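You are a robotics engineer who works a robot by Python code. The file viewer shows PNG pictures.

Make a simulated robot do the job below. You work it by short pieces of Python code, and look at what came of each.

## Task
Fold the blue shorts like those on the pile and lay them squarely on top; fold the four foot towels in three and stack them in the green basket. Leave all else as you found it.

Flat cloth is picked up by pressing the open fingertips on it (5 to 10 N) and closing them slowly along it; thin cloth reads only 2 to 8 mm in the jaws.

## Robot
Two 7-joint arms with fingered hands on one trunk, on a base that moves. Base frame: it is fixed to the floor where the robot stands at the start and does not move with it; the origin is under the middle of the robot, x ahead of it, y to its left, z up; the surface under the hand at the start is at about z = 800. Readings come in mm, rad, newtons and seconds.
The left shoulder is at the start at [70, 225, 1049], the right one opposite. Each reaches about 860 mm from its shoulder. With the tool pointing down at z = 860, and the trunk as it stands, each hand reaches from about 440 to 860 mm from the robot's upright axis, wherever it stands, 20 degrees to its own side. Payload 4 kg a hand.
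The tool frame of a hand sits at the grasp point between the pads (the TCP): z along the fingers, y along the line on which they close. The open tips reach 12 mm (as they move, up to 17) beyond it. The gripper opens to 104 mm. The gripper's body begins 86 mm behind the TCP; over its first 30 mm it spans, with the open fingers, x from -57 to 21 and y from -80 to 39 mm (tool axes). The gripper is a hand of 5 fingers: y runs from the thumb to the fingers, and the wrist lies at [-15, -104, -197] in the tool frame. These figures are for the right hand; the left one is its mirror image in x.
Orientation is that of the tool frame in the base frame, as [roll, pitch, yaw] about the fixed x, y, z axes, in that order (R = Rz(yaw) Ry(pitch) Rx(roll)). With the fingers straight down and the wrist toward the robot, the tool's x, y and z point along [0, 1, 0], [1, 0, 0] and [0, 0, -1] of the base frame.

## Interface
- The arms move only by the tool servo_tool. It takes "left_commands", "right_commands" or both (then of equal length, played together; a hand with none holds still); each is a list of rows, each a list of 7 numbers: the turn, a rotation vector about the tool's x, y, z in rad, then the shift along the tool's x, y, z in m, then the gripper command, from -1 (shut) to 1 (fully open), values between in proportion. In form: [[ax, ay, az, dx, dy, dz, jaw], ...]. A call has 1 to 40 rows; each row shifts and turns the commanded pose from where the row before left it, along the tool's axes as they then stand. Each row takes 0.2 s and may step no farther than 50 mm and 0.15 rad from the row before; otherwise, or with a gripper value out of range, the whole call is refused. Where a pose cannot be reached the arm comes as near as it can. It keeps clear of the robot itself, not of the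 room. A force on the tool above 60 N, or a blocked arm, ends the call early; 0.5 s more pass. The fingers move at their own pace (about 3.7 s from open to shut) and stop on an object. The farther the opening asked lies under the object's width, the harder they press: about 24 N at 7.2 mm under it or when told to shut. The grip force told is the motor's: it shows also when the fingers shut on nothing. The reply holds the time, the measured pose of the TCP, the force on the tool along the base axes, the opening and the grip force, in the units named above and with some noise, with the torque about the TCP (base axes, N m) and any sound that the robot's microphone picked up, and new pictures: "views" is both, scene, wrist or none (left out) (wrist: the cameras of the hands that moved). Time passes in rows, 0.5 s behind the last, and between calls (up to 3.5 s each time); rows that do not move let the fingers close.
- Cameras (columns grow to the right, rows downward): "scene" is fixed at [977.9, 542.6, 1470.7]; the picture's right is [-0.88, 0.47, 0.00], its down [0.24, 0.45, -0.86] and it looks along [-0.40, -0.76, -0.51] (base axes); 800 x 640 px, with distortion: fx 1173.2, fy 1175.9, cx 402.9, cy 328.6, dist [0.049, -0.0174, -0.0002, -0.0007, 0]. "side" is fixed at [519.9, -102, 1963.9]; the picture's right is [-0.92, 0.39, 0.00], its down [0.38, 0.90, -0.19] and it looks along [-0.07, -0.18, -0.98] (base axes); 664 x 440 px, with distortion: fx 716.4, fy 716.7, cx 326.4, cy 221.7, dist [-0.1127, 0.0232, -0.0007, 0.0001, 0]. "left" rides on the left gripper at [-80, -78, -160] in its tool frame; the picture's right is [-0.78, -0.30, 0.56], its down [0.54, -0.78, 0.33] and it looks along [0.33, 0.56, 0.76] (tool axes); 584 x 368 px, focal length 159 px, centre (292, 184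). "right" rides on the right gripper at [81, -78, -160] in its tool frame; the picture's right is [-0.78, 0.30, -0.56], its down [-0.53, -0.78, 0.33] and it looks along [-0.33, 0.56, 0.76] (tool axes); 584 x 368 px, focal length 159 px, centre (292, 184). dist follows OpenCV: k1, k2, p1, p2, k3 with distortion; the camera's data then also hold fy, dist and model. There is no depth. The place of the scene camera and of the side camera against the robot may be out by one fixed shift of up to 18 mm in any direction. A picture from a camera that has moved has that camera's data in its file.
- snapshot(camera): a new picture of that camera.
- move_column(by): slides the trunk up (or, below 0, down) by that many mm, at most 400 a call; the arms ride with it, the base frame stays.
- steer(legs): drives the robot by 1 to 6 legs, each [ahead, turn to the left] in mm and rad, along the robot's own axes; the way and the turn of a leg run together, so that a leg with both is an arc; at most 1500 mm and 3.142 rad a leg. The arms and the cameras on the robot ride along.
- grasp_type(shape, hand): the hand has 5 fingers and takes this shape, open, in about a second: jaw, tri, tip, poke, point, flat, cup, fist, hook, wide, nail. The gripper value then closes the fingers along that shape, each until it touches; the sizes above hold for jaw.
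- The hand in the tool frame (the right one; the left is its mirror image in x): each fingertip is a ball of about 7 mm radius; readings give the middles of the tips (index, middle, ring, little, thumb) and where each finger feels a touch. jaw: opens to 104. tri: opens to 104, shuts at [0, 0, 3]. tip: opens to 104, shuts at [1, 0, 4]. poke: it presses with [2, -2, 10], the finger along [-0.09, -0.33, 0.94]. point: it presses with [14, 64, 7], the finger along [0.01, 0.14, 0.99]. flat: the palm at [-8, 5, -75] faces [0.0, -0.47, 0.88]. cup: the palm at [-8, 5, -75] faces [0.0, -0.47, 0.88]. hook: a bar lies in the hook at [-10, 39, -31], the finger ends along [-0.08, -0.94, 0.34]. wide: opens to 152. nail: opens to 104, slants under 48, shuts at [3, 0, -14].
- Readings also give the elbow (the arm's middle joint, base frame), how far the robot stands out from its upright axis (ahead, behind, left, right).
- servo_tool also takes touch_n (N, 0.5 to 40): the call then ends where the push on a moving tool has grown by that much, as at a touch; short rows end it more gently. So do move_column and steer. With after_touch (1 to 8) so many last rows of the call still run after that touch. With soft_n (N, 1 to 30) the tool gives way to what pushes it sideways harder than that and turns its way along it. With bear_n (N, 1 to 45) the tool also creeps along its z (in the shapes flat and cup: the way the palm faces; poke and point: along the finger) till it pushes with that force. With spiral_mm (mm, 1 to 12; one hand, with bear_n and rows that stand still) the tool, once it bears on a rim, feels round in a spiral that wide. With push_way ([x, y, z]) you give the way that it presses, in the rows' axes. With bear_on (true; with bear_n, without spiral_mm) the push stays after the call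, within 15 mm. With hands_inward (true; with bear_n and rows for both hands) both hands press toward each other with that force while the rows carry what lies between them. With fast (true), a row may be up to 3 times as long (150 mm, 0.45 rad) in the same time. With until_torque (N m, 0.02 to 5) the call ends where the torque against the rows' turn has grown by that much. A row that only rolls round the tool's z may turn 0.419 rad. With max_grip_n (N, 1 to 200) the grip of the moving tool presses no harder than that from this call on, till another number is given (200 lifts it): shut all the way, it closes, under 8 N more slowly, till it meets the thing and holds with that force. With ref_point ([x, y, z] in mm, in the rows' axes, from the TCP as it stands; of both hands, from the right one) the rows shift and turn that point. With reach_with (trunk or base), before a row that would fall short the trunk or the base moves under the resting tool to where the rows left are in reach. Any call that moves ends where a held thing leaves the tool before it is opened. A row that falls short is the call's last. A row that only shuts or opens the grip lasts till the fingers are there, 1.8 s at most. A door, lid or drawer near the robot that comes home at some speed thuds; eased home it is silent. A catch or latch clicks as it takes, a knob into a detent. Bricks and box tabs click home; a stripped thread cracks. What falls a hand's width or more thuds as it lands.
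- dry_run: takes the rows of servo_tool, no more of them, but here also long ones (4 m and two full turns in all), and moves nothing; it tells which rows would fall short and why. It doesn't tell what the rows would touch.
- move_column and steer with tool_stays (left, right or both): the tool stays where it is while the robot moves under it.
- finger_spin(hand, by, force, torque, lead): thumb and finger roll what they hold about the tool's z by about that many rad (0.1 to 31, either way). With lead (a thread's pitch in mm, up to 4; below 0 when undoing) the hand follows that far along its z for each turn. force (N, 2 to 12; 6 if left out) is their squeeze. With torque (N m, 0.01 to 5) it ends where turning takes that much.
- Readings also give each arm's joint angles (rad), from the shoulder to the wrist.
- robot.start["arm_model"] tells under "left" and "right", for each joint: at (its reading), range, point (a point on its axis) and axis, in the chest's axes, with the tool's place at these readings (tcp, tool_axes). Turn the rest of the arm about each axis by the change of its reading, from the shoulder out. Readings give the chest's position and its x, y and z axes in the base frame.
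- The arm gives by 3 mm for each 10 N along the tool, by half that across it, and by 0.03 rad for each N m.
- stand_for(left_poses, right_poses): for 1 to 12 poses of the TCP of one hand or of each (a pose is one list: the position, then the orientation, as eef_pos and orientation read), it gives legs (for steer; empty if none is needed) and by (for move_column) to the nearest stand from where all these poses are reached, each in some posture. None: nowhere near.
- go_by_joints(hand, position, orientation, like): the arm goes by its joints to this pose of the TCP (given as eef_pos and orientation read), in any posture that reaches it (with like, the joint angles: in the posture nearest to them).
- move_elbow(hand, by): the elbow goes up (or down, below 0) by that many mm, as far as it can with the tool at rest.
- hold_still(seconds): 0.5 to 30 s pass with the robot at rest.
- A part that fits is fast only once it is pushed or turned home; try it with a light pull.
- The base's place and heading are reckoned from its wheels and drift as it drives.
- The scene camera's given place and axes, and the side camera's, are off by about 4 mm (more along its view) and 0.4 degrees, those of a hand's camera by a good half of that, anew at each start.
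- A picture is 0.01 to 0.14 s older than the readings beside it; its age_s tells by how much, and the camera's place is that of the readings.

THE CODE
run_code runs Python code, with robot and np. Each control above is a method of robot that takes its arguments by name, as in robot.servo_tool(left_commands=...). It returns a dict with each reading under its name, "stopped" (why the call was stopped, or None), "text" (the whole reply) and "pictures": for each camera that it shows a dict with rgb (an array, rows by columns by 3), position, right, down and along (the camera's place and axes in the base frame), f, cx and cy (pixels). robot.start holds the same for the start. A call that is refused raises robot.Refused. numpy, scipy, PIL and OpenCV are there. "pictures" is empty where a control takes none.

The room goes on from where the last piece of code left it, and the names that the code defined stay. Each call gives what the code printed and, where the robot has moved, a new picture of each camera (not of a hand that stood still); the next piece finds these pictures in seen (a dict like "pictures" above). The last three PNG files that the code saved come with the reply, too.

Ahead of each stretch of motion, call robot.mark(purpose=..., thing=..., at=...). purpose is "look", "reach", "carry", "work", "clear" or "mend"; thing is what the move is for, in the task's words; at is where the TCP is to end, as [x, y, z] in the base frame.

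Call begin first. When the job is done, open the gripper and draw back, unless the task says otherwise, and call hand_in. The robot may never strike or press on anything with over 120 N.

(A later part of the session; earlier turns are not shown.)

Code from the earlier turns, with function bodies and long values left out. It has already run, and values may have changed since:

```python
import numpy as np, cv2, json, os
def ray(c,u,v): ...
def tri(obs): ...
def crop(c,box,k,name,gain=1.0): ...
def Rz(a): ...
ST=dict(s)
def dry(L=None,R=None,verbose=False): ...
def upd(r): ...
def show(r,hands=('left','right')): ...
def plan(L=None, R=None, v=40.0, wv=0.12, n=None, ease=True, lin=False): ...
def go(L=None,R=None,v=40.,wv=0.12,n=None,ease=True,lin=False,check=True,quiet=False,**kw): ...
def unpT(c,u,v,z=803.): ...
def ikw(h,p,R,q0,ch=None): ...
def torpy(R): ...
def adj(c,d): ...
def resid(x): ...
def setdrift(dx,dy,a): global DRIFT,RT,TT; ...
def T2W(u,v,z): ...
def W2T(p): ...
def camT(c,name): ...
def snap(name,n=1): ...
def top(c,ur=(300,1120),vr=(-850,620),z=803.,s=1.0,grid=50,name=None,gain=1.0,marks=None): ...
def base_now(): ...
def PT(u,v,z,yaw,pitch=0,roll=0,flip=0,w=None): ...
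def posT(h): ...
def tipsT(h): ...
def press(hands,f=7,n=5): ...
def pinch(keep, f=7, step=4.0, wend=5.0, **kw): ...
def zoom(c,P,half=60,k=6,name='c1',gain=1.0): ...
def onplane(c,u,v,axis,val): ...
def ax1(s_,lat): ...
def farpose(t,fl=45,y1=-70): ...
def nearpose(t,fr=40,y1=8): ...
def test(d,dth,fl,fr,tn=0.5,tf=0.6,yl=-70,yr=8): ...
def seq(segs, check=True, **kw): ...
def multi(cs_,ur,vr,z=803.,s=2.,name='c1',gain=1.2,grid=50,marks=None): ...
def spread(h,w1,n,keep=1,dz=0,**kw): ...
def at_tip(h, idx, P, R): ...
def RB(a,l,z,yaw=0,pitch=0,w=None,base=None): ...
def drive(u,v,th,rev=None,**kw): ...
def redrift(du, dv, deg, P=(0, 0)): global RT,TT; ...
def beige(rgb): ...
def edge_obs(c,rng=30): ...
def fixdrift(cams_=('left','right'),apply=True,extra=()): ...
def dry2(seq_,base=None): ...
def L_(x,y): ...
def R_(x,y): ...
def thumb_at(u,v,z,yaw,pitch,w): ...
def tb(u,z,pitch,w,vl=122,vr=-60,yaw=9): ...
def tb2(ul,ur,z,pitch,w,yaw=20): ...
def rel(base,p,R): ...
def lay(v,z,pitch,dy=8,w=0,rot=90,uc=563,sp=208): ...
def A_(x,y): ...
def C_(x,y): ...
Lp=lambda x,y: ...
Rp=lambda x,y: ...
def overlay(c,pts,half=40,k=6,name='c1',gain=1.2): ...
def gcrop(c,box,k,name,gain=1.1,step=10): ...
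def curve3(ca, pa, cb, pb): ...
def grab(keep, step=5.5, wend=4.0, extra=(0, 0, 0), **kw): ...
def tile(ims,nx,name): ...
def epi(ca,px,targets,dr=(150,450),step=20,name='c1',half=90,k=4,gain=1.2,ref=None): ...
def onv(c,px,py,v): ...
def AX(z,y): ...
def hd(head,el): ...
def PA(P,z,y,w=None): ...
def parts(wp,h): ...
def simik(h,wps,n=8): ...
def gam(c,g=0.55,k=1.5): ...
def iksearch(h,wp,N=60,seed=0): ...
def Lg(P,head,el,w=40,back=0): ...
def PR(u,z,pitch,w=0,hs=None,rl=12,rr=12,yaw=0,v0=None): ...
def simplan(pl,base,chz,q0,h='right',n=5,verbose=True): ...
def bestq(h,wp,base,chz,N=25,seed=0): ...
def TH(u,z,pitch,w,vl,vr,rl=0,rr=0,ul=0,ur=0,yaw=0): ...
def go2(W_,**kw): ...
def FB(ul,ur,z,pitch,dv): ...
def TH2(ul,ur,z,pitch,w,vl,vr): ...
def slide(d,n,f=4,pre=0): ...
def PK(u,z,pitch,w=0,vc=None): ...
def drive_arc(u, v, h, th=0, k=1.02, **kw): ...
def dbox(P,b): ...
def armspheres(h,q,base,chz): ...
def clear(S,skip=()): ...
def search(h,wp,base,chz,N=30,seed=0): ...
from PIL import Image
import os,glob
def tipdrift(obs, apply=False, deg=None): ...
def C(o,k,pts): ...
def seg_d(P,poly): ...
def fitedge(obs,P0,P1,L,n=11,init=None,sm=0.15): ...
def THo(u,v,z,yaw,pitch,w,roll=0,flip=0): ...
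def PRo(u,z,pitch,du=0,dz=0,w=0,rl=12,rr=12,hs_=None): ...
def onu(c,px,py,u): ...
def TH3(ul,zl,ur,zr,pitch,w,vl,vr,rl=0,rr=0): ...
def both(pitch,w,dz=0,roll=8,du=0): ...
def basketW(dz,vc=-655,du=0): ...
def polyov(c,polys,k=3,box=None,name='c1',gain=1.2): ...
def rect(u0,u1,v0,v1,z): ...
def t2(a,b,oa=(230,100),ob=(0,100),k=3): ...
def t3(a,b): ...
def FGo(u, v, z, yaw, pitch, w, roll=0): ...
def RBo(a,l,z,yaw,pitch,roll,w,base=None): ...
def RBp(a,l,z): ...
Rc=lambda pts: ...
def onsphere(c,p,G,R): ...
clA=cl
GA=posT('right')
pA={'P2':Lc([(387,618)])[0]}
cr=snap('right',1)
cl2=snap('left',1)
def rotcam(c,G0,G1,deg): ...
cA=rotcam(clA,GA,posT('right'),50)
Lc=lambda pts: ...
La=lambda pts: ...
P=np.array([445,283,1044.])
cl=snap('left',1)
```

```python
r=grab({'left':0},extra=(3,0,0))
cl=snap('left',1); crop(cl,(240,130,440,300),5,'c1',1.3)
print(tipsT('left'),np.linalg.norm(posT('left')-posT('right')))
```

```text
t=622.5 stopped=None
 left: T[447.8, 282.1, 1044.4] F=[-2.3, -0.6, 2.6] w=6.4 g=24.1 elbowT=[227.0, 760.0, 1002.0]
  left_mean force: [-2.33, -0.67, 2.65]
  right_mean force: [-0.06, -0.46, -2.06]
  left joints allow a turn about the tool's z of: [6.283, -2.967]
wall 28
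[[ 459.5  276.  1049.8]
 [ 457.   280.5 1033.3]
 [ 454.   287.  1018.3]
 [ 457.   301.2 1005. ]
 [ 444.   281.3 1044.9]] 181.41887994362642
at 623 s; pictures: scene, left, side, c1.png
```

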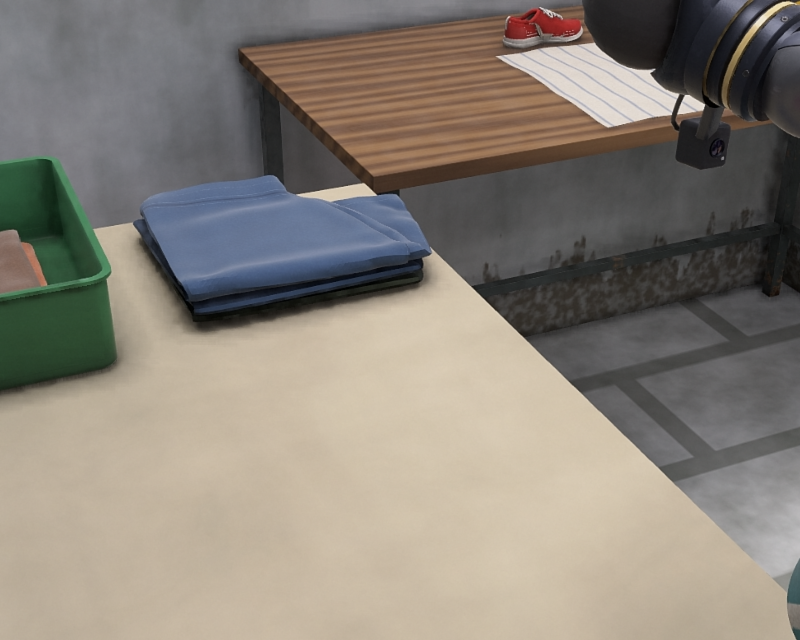

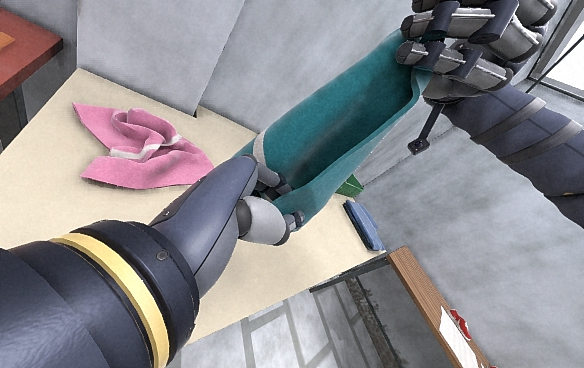

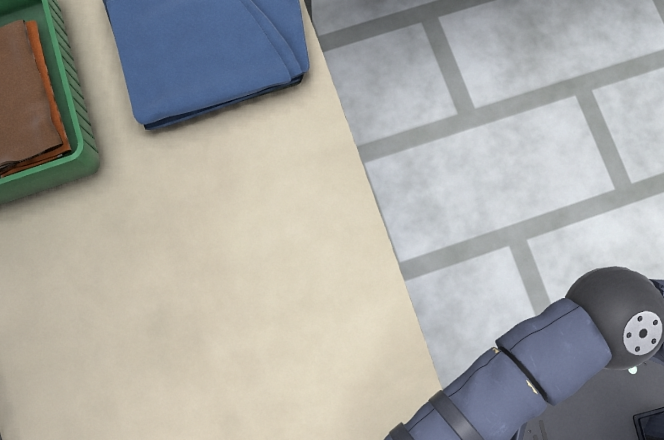

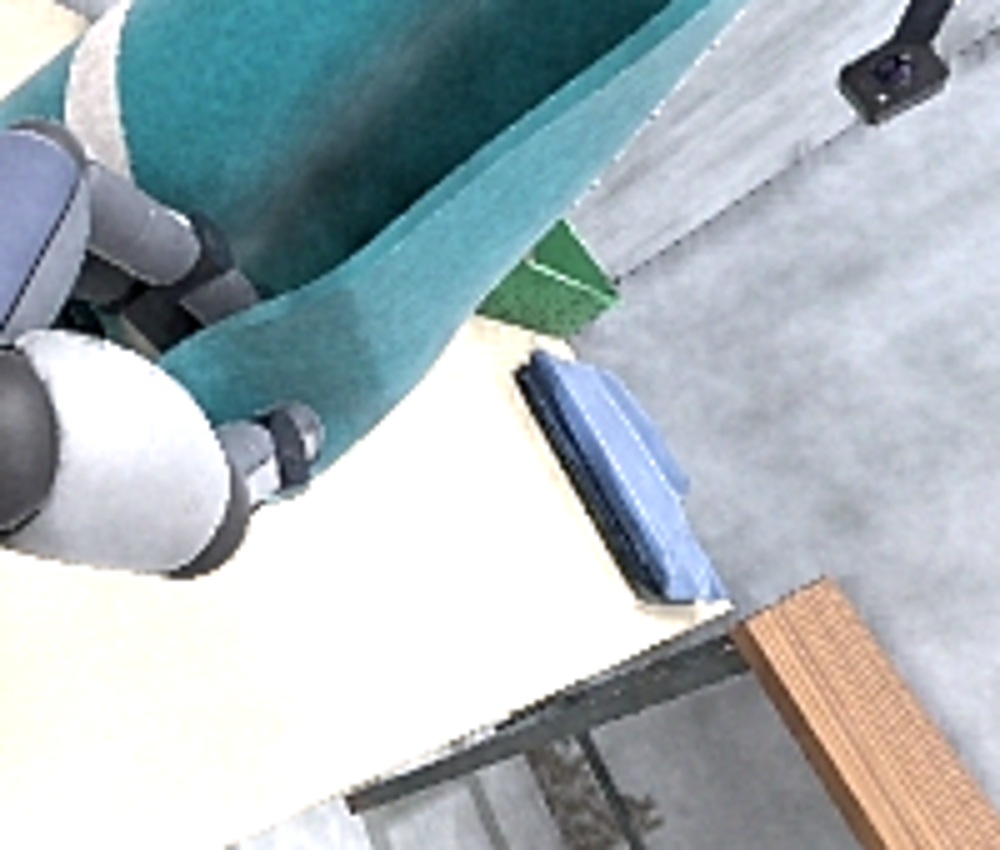

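```python
robot.mark(purpose='work',thing='teal foot towel, spread by two corners',at=T2W(460,240,1240).round().tolist())
V0=330; HS=89
WR=[PT(500,275,1225,100,12,-40,w=0),PT(480,255,1235,45,10,-12,w=0),PT(452,V0-HS,1245,-5,10,12,w=0)]
WL=[PT(455,345,1077,-3,4,-62,w=0),PT(462,400,1152,-4,8,-38,w=0),PT(468,V0+HS,1245,-5,10,-12,w=0)]
print([round(np.linalg.norm(np.array(parts(a,'left')['cam'])-parts(b_,'right')['cam'])) for a,b_ in zip(WL,WR)])
r=go(L=WL,R=WR,v=28,wv=0.12)
cl=snap('left',1); cr=snap('right',1)
crop(cl,(220,60,540,368),3.2,'c1',1.25); crop(cr,(44,60,364,368),3.2,'c2',1.25)
```

```text
[303, 187, 87]
NOT RUN: right hand would fall short: row 19, 20, 21, 22, 23, 24, 25 (row 19: joint 3, 7 at its end (1 is at the shoulder); short by 4.0 mm and 0.122 rad; another posture of the arm reaches the last pose; with reach_with the robot looks for a place from which the rows are in reach)
Traceback (most recent call last):
  File "code232", line 6, in <module>
    r=go(L=WL,R=WR,v=28,wv=0.12)
  File "code10", line 53, in go
    if 'fall short' in t: print('NOT RUN:',t[:900]); raise RuntimeError('dry run fails')
                                                     ^^^^^^^^^^^^^^^^^^^^^^^^^^^^^^^^^^^
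RuntimeError: dry run fails
at 623 s; pictures: scene, side
```

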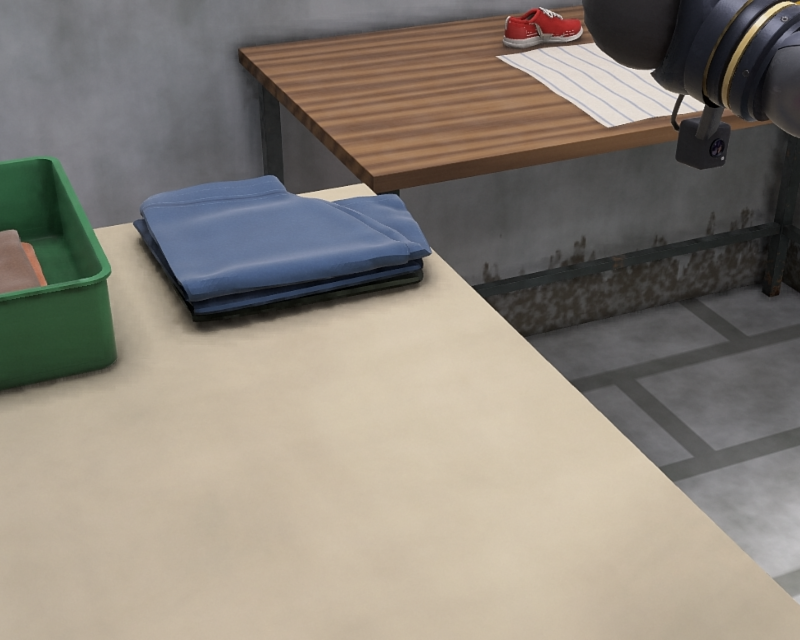

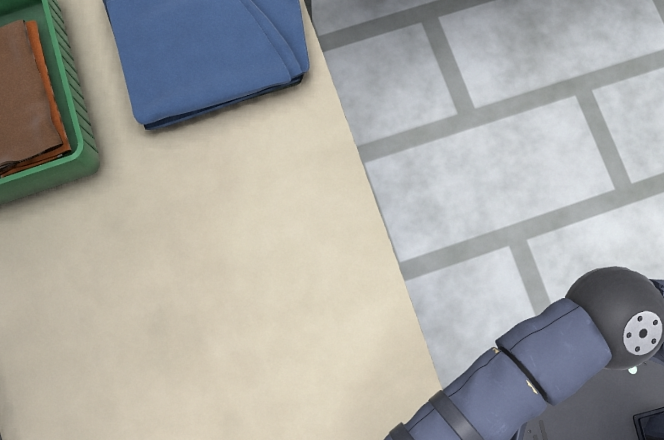

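```python
def trydry(L,R,**kw):
    out,rows=plan(L,R,kw.get('v',28),kw.get('wv',0.12),None,True,False)
    N=len(next(iter(rows.values()))); idx=list(range(N)) if N<=40 else sorted(set(np.linspace(0,N-1,40).round().astype(int)))
    return N,dry(**{('L' if h=='left' else 'R'):[o[i] for i in idx] for h,o in out.items()})[:200]
print(ST['right_joint angles'])
for uu,p,z in ((500,20,1235),(530,20,1235),(500,30,1235),(540,28,1235)):
    WR=[PT(505,275,1220,100,14,-40,w=0),PT((505+uu)/2,255,1228,45,(14+p)/2,-12,w=0),PT(uu-8,V0-HS,z,-5,p,12,w=0)]
    WL=[PT(460,345,1075,-3,6,-62,w=0),PT((465+uu)/2,400,1148,-4,p*0.7,-38,w=0),PT(uu+8,V0+HS,z,-5,p,-12,w=0)]
    print(uu,p,trydry(WL,WR))
```

```text
[1.93, 0.454, -2.035, 1.012, 0.201, 1.529, 0.471]
500 20 (25, 'right hand would fall short: row 21, 22, 23, 24 (row 21: joint 5, 6, 7 at its end (1 is at the shoulder); short by 2.0 mm and 0.122 rad; another posture of the arm reaches the last pose; with reach_wi')
530 20 (25, 'right hand would fall short: row 21, 22, 23, 24 (row 21: joint 5, 7 at its end (1 is at the shoulder); short by 1.0 mm and 0.122 rad; another posture of the arm reaches the last pose; with reach_with ')
500 30 (25, 'right hand would fall short: row 21, 22, 23, 24 (row 21: joint 5, 7 at its end (1 is at the shoulder); short by 2.0 mm and 0.105 rad; another posture of the arm reaches the last pose; with reach_with ')
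540 28 (25, 'right hand would fall short: row 21, 22, 23, 24 (row 21: joint 5, 7 at its end (1 is at the shoulder); short by 1.0 mm and 0.087 rad; another posture of the arm reaches the last pose; with reach_with ')
at 624 s; pictures: scene, side
```

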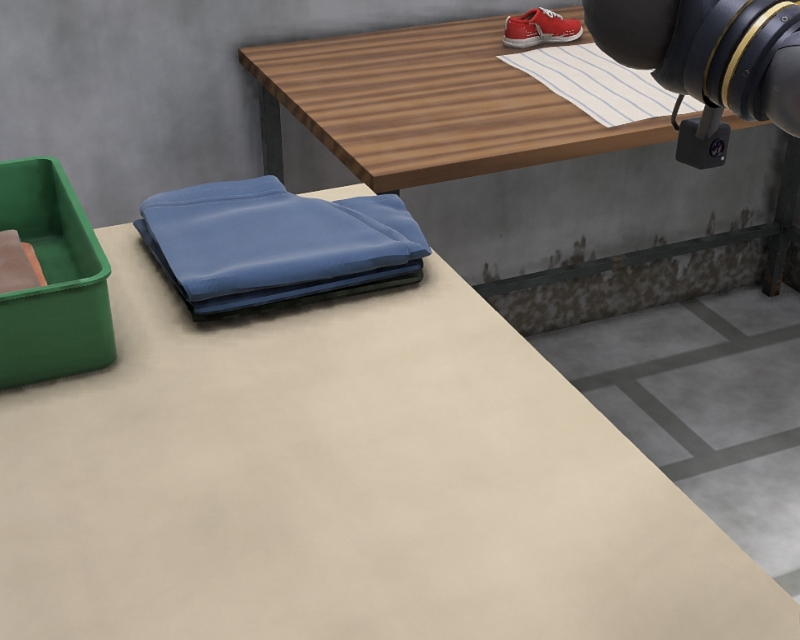

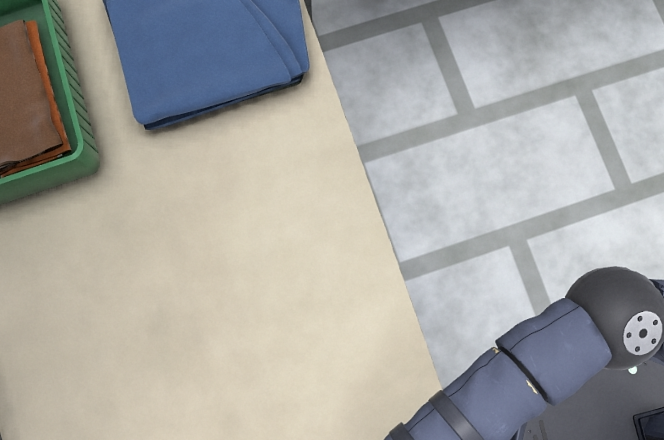

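```python
for (y1,r1),(y2,r2) in (((105,-60),(55,-35)),((115,-62),(60,-25)),((105,-55),(40,-25)),((100,-62),(45,-45))):
    WR=[PT(505,282,1215,y1,15,r1,w=0),PT(495,262,1222,y2,14,r2,w=0),PT(480,V0-HS,1240,-5,12,12,w=0)]
    WL=[PT(455,320,1057,-3,4,-70,w=0),PT(475,385,1112,-4,8,-48,w=0),PT(496,V0+HS,1240,-5,12,-12,w=0)]
    print(y1,r1,y2,r2,trydry(WL,WR),[round(np.linalg.norm(a[0]-b_[0])) for a,b_ in zip(WL,WR)])
```

```text
105 -60 55 -35 (27, 'every row is in reach') [170, 166, 179]
115 -62 60 -25 (26, 'right hand would fall short: row 20, 21, 22, 23, 24, 25 (row 20: joint 6, 7 at its end (1 is at the shoulder); short by 3.0 mm and 0.087 rad; another posture of the arm reaches the last pose; with rea') [170, 166, 179]
105 -55 40 -25 (26, 'every row is in reach') [170, 166, 179]
100 -62 45 -45 (28, 'every row is in reach') [170, 166, 179]
at 624 s; pictures: scene, side
```

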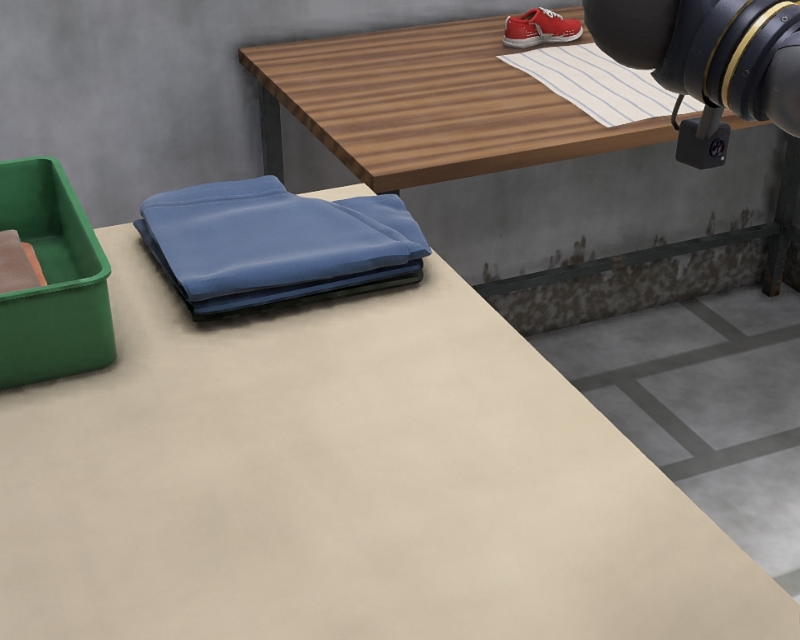

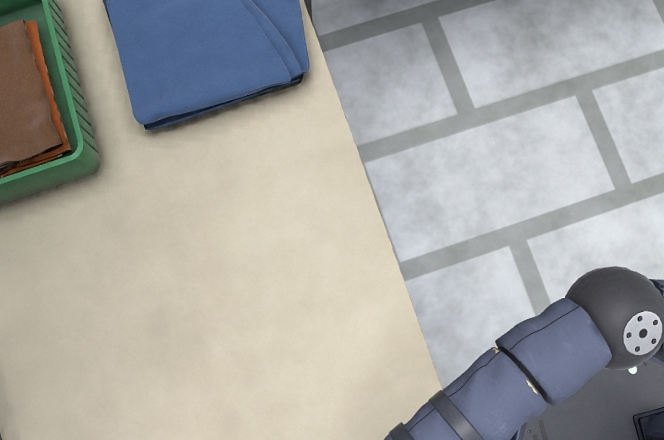

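```python
WR=[PT(505,282,1215,102,15,-60,w=0),PT(495,262,1222,45,14,-35,w=0),PT(480,V0-HS,1240,-5,12,12,w=0)]
WL=[PT(455,320,1057,-3,4,-70,w=0),PT(475,385,1112,-4,8,-48,w=0),PT(496,V0+HS,1240,-5,12,-12,w=0)]
r=go(L=WL,R=WR,v=28,wv=0.12)
print(ST['right_joint angles'])
cl=snap('left',1); cr=snap('right',1)
crop(cl,(220,60,540,368),3.2,'c1',1.25); crop(cr,(44,60,364,368),3.2,'c2',1.25)
```

```text
rows 27, wall 37s; err {'left': [63.8, 25.3, -0.2], 'right': [63.9, 24.3, 0.1]}
t=630.0 stopped=None
 left: T[495.6, 419.6, 1239.8] F=[-1.2, -0.2, 0.4] w=4.4 g=24.0 elbowT=[304.0, 769.0, 1281.0]
 right: T[479.7, 240.6, 1240.1] F=[-0.2, 0.0, -1.6] w=3.6 g=23.9 elbowT=[146.0, -49.0, 1427.0]
  left joints allow a turn about the tool's z of: [3.491, -2.443]
  right joints allow a turn about the tool's z of: [2.443, -3.491]
[2.496, 0.628, -2.075, 1.929, 1.496, -0.949, 1.408]
at 630 s; pictures: scene, right, left, side, c1.png, c2.png
```

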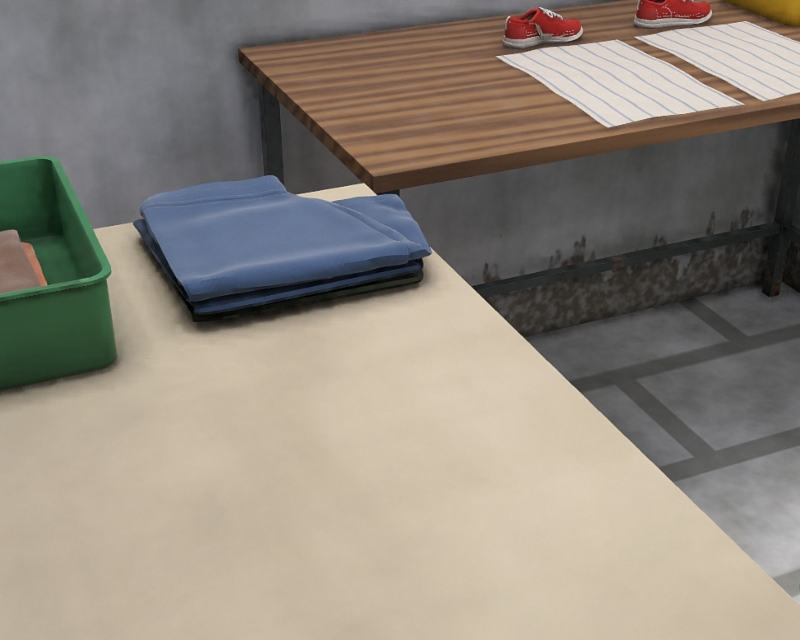

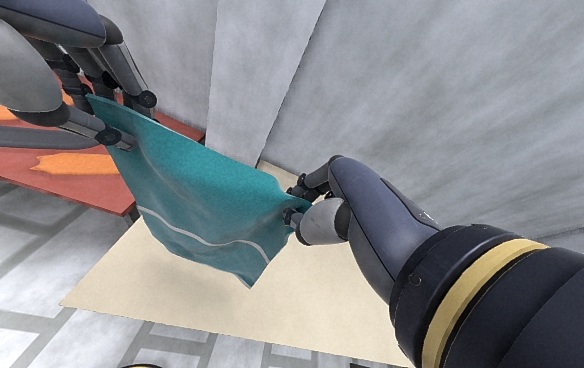

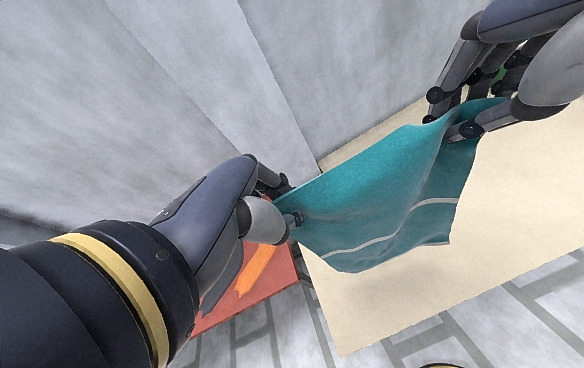

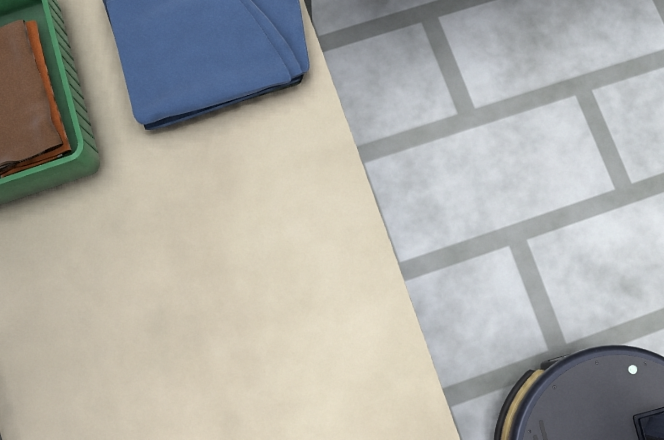

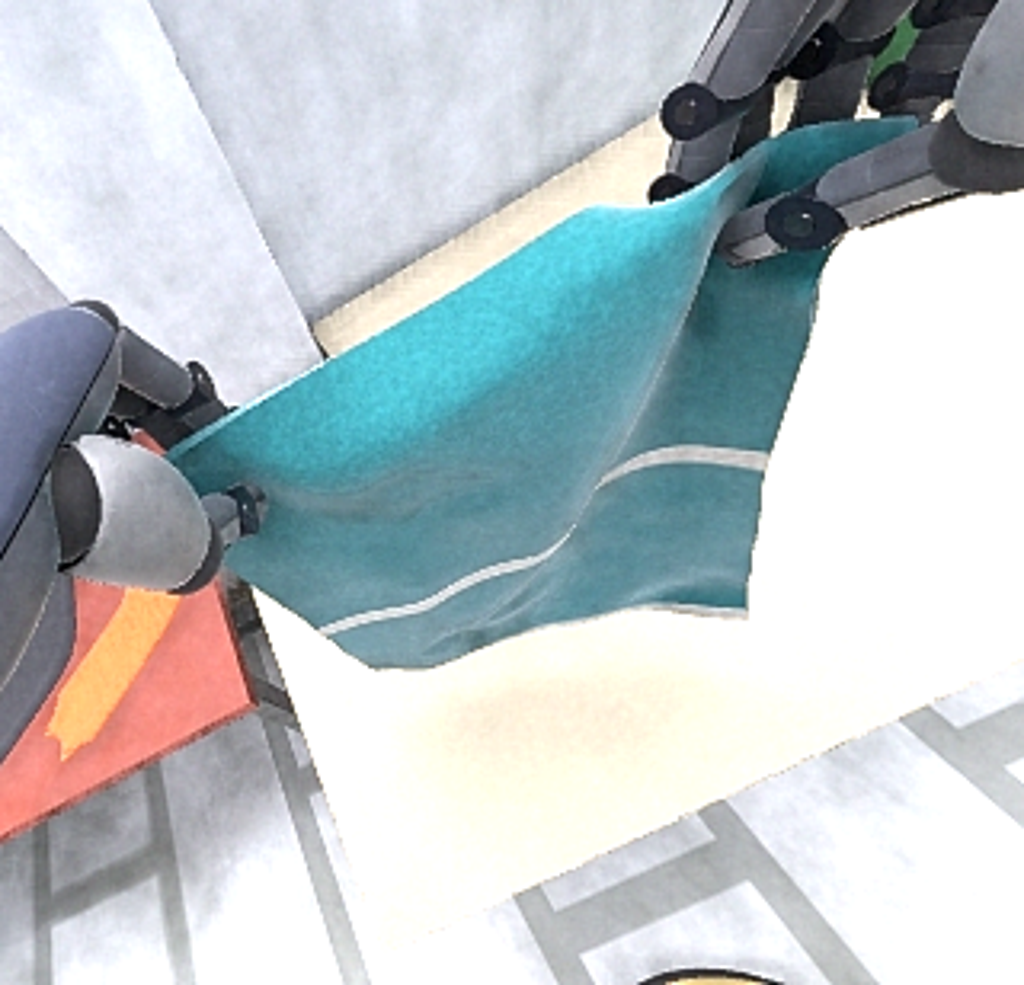

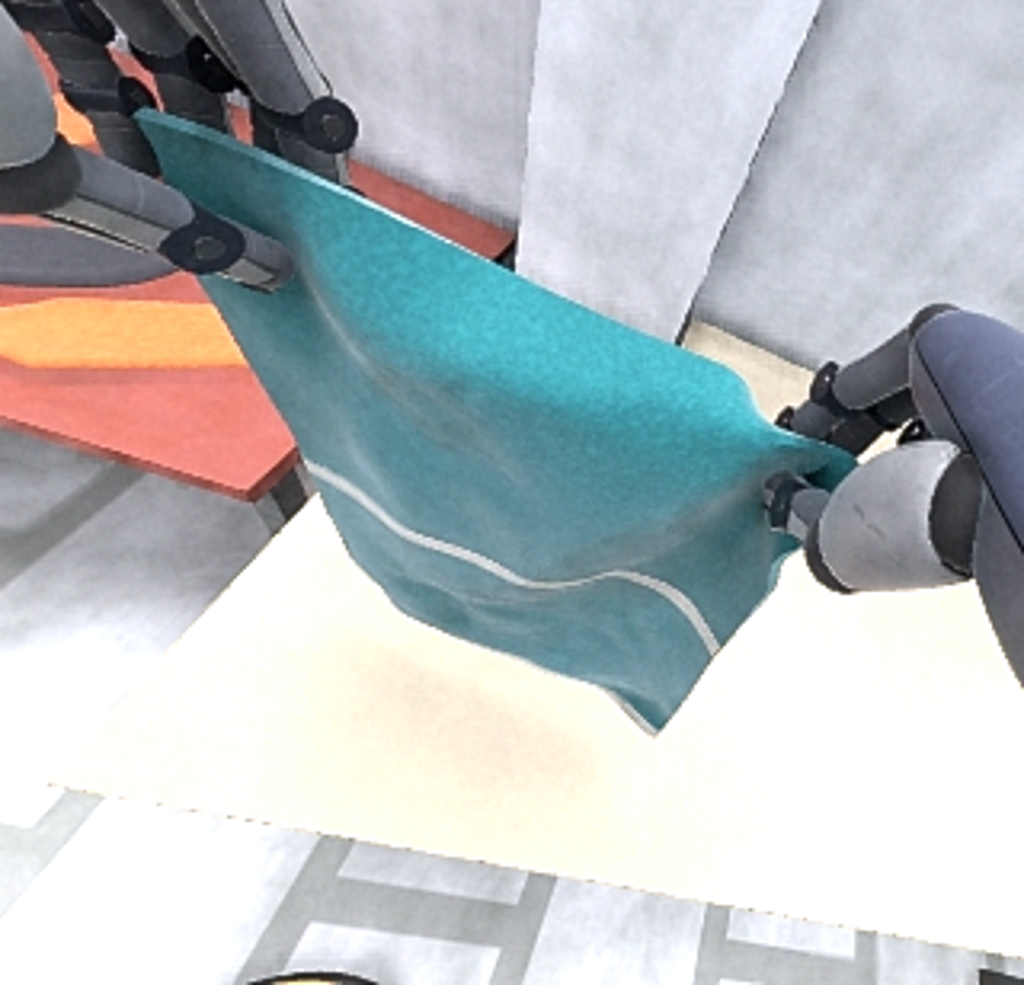

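```python
robot.mark(purpose='carry',thing='teal foot towel, to the folding place',at=T2W(390,-238,1240).round().tolist())
r=drive(-150,-238,0,rev=False)
fixdrift(apply=False)
```

```text
legs [[0.0, -1.62], [621.99, 0.0], [0.0, 1.72]] base (np.float64(-155.9), np.float64(-227.7), np.float64(2.68)) wall 60s
t=642.1 stopped=None
 left: T[387.6, -107.6, 1240.4] F=[-1.8, 0.9, 0.1] w=2.4 g=24.0 elbowT=[149.0, 210.0, 1282.0]
 right: T[396.9, -287.0, 1240.1] F=[-1.6, 0.5, -0.8] w=3.2 g=23.8 elbowT=[108.0, -621.0, 1426.0]
drift [-6.73 11.49  0.92] {0: (126, 0.2), 1: (65, 5.1), 2: (12, -8.0), 3: (7, -2.2), 4: (1, 4.5), 5: (10, -1.0)}
at 643 s; pictures: scene, right, left, side
```

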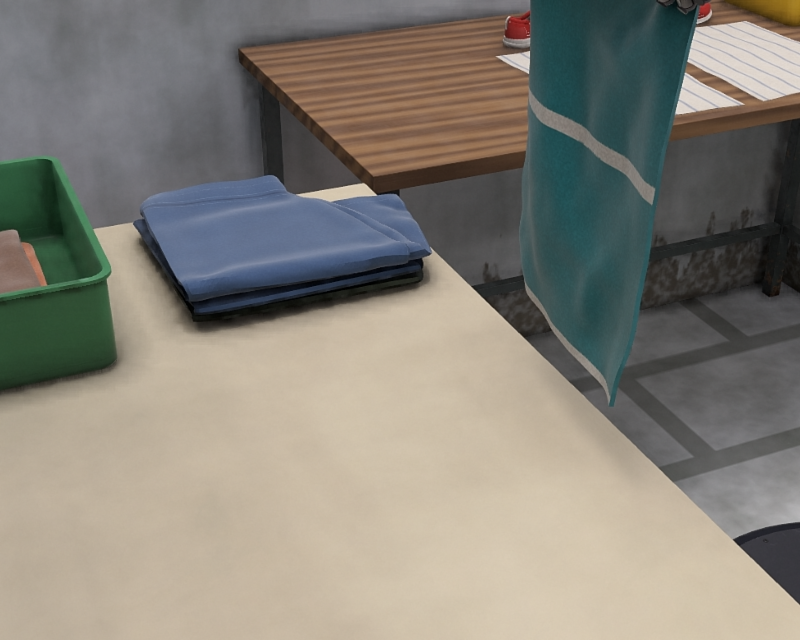

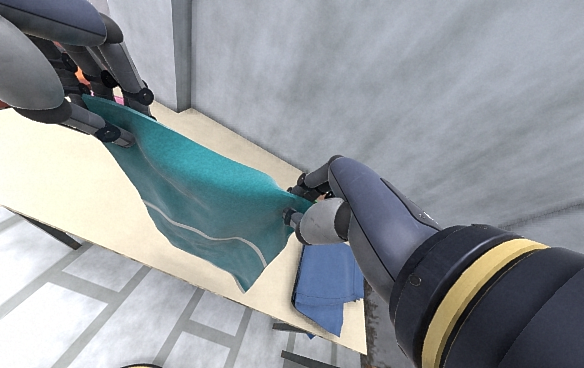

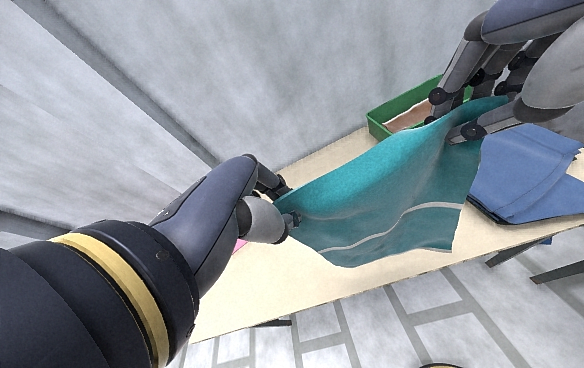

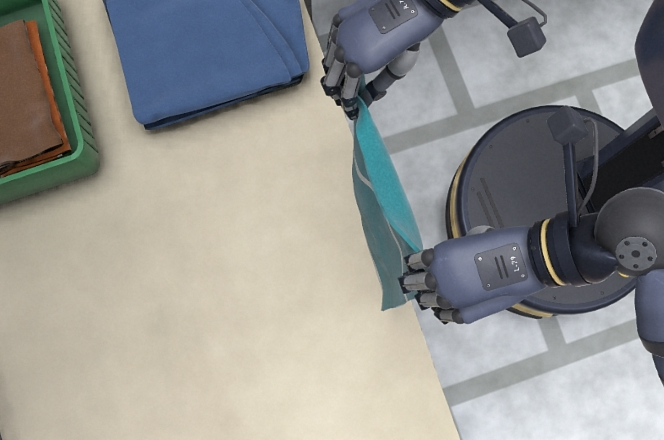

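```python
fixdrift(apply=True)
cs=snap('scene',1); cd=snap('side',1); cl=snap('left',1); cr=snap('right',1)
print(base_now(),posT('left').round(1),posT('right').round(1))
overlay(cd,[tipsT('right')[0],tipsT('right')[1],tipsT('left')[1]],half=25,k=8,name='c1',gain=1.5)
a=gcrop(cd,(330,90,440,330),4,'tmpa',1.3); b_=gcrop(cs,(500,180,680,420),4,'tmpb',1.3); os.remove('/tmp/tmpa.png'); os.remove('/tmp/tmpb.png')
out=Image.new('RGB',(a.width+b_.width+5,a.height)); out.paste(a,(0,0)); out.paste(b_,(a.width+5,0)); out.save('/tmp/c2.png')
a=gcrop(cl,(320,170,500,280),6,'tmpa',1.3); b_=gcrop(cr,(120,190,300,300),6,'tmpb',1.3); os.remove('/tmp/tmpa.png'); os.remove('/tmp/tmpb.png'); tile([a,b_],1,'c3')
```

```text
drift [-6.75 10.79  0.9 ] {0: (128, 0.1), 1: (59, 5.6), 2: (13, -8.4), 3: (7, -2.4), 4: (1, 4.4), 5: (10, -1.0)}
(np.float64(-149.2), np.float64(-226.7), np.float64(1.78)) [ 396.1 -115.2 1240.4] [ 402.6 -294.7 1240.1]
at 644 s; pictures: c1.png, c2.png, c3.png
```

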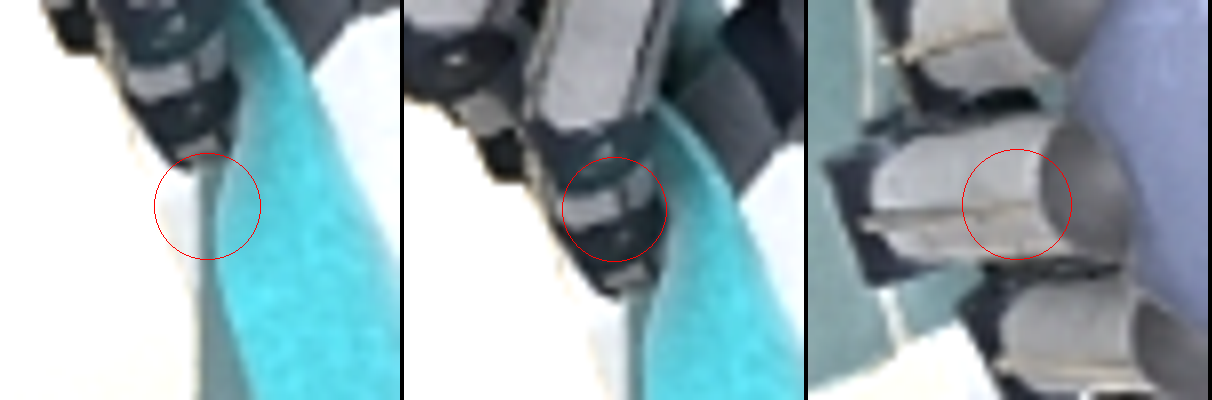

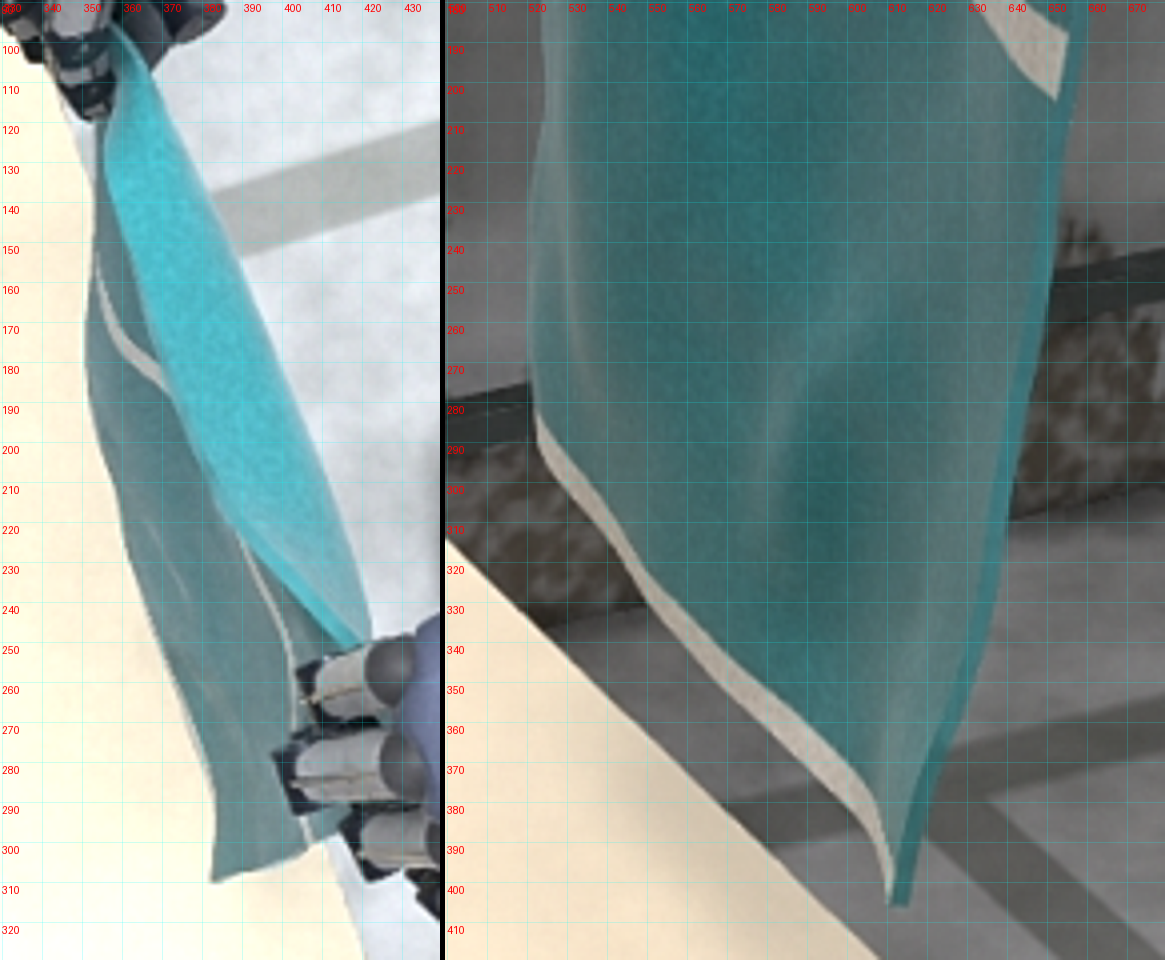

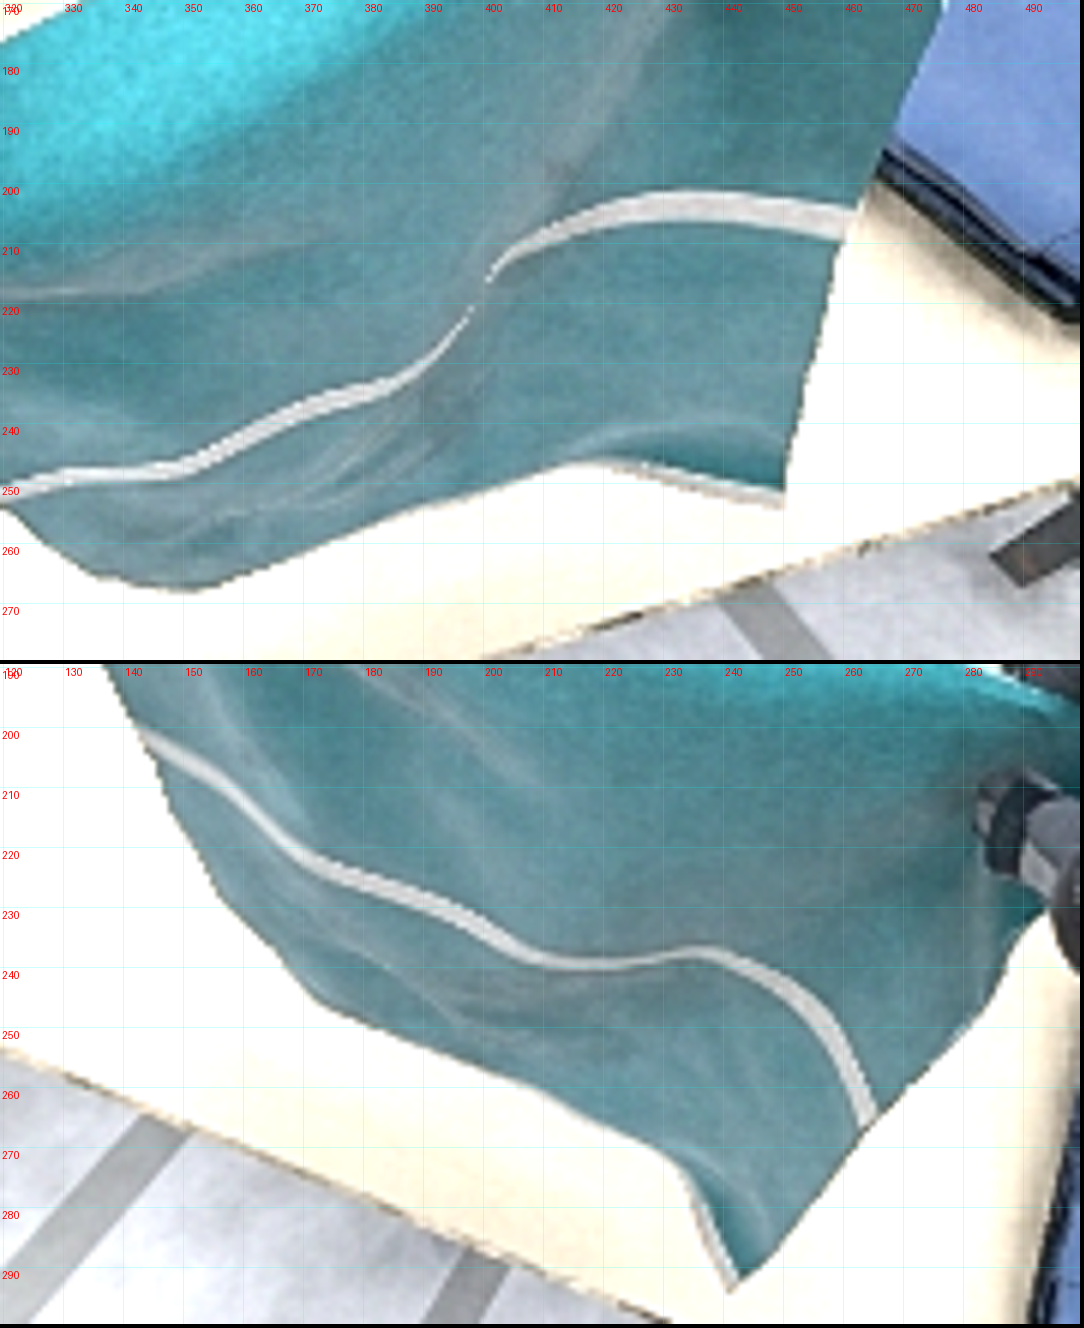

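```python
print('BL',tri([(cd,382.5,310),(cs,612,405.5)])); print('BR',t3((450,253.5),(241.5,294)))
print('SL',tri([(cd,406,301),(cs,653,197)])); print('SR',t3((461,206.5),(264.5,265.5)))
redrift(0,8,0); print(posT('left'),posT('right'))
V0=-228; HS=90
Wp=[PRo(322,1185,8,0,0,rl=16,rr=16),PRo(320,1100,8,0,0,rl=16,rr=16),PRo(340,1030,8,0,0,rl=16,rr=16),PRo(415,975,6,0,0,rl=16,rr=16),PRo(500,920,8,0,0,rl=16,rr=16),PRo(625,895,12,0,0,rl=16,rr=16)]
print(trydry([a for a,b_ in Wp],[b_ for a,b_ in Wp]))
```

```text
BL (array([ 417.95089217, -107.08785478,  884.19304368]), [array([-0.3, -0.1]), array([0.5, 0. ])])
BR ([362.8, -334.4, 929.0], 0.7)
SL (array([ 406.29378536,  -99.53660966, 1083.82623406]), [array([-0.1, -0. ]), array([ 0.2, -0. ])])
SR ([380.1, -320.7, 1115.4], 0.9)
[ 396.06265901 -123.15187443 1240.4       ] [ 402.56469441 -302.74534183 1240.1       ]
(23, 'every row is in reach')
at 644 s; pictures: scene, side
```

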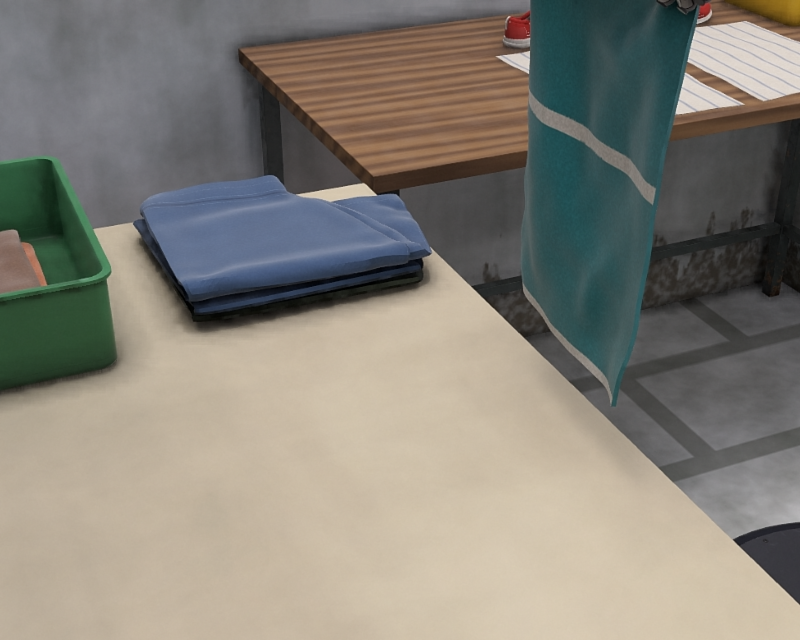

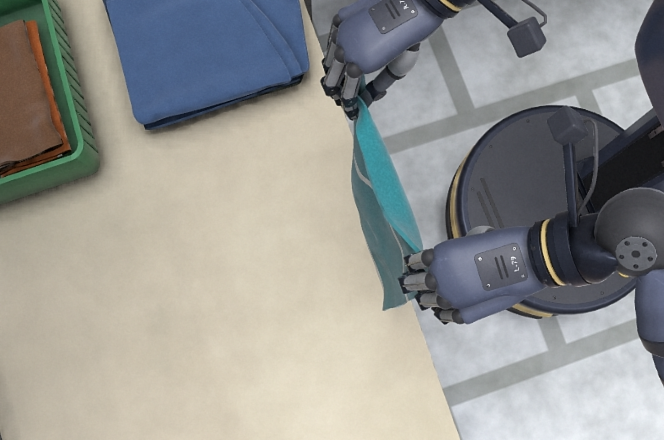

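```python
robot.mark(purpose='work',thing='teal foot towel, lay it flat',at=T2W(610,V0-HS,895).round().tolist())
V0=-224; HS=90
def PRt(u,z,p,du=0,dz=0,w=0,ro=15): return PRo(u,z,p,du,dz,w,rl=ro,rr=ro)
r=go2([PRt(325,1190,8,-8,8),PRt(318,1090,8,-5,15),PRt(335,1015,8,0,16),PRt(405,965,6,5,15),PRt(490,918,8,12,10),PRt(605,895,12,16,4)],v=30)
cs=snap('scene',2); cd=snap('side',2); cl=snap('left',2); cr=snap('right',2)
top(cd,(280,760),(-440,-40),z=803,s=2,name='c1',gain=1.2)
multi([cl,cr,cs],(440,620),(-400,-60),z=805,s=1.5,name='c3')
```

```text
rows 22, wall 25s; err {'left': [75.9, 14.8, 0.2], 'right': [73.8, 13.4, -0.1]}
t=649.6 stopped=None
 left: T[622.1, -133.5, 899.2] F=[-1.7, -1.1, 1.6] w=2.4 g=23.7 elbowT=[218.0, 87.0, 1124.0]
 right: T[604.0, -314.8, 894.9] F=[-0.3, -0.6, -0.7] w=3.2 g=24.5 elbowT=[246.0, -545.0, 1205.0]
  left joints allow a turn about the tool's z of: [0.175, -1.047]
  right joints allow a turn about the tool's z of: [1.396, -1.222]
at 651 s; pictures: scene, right, left, side, c1.png, c3.png
```

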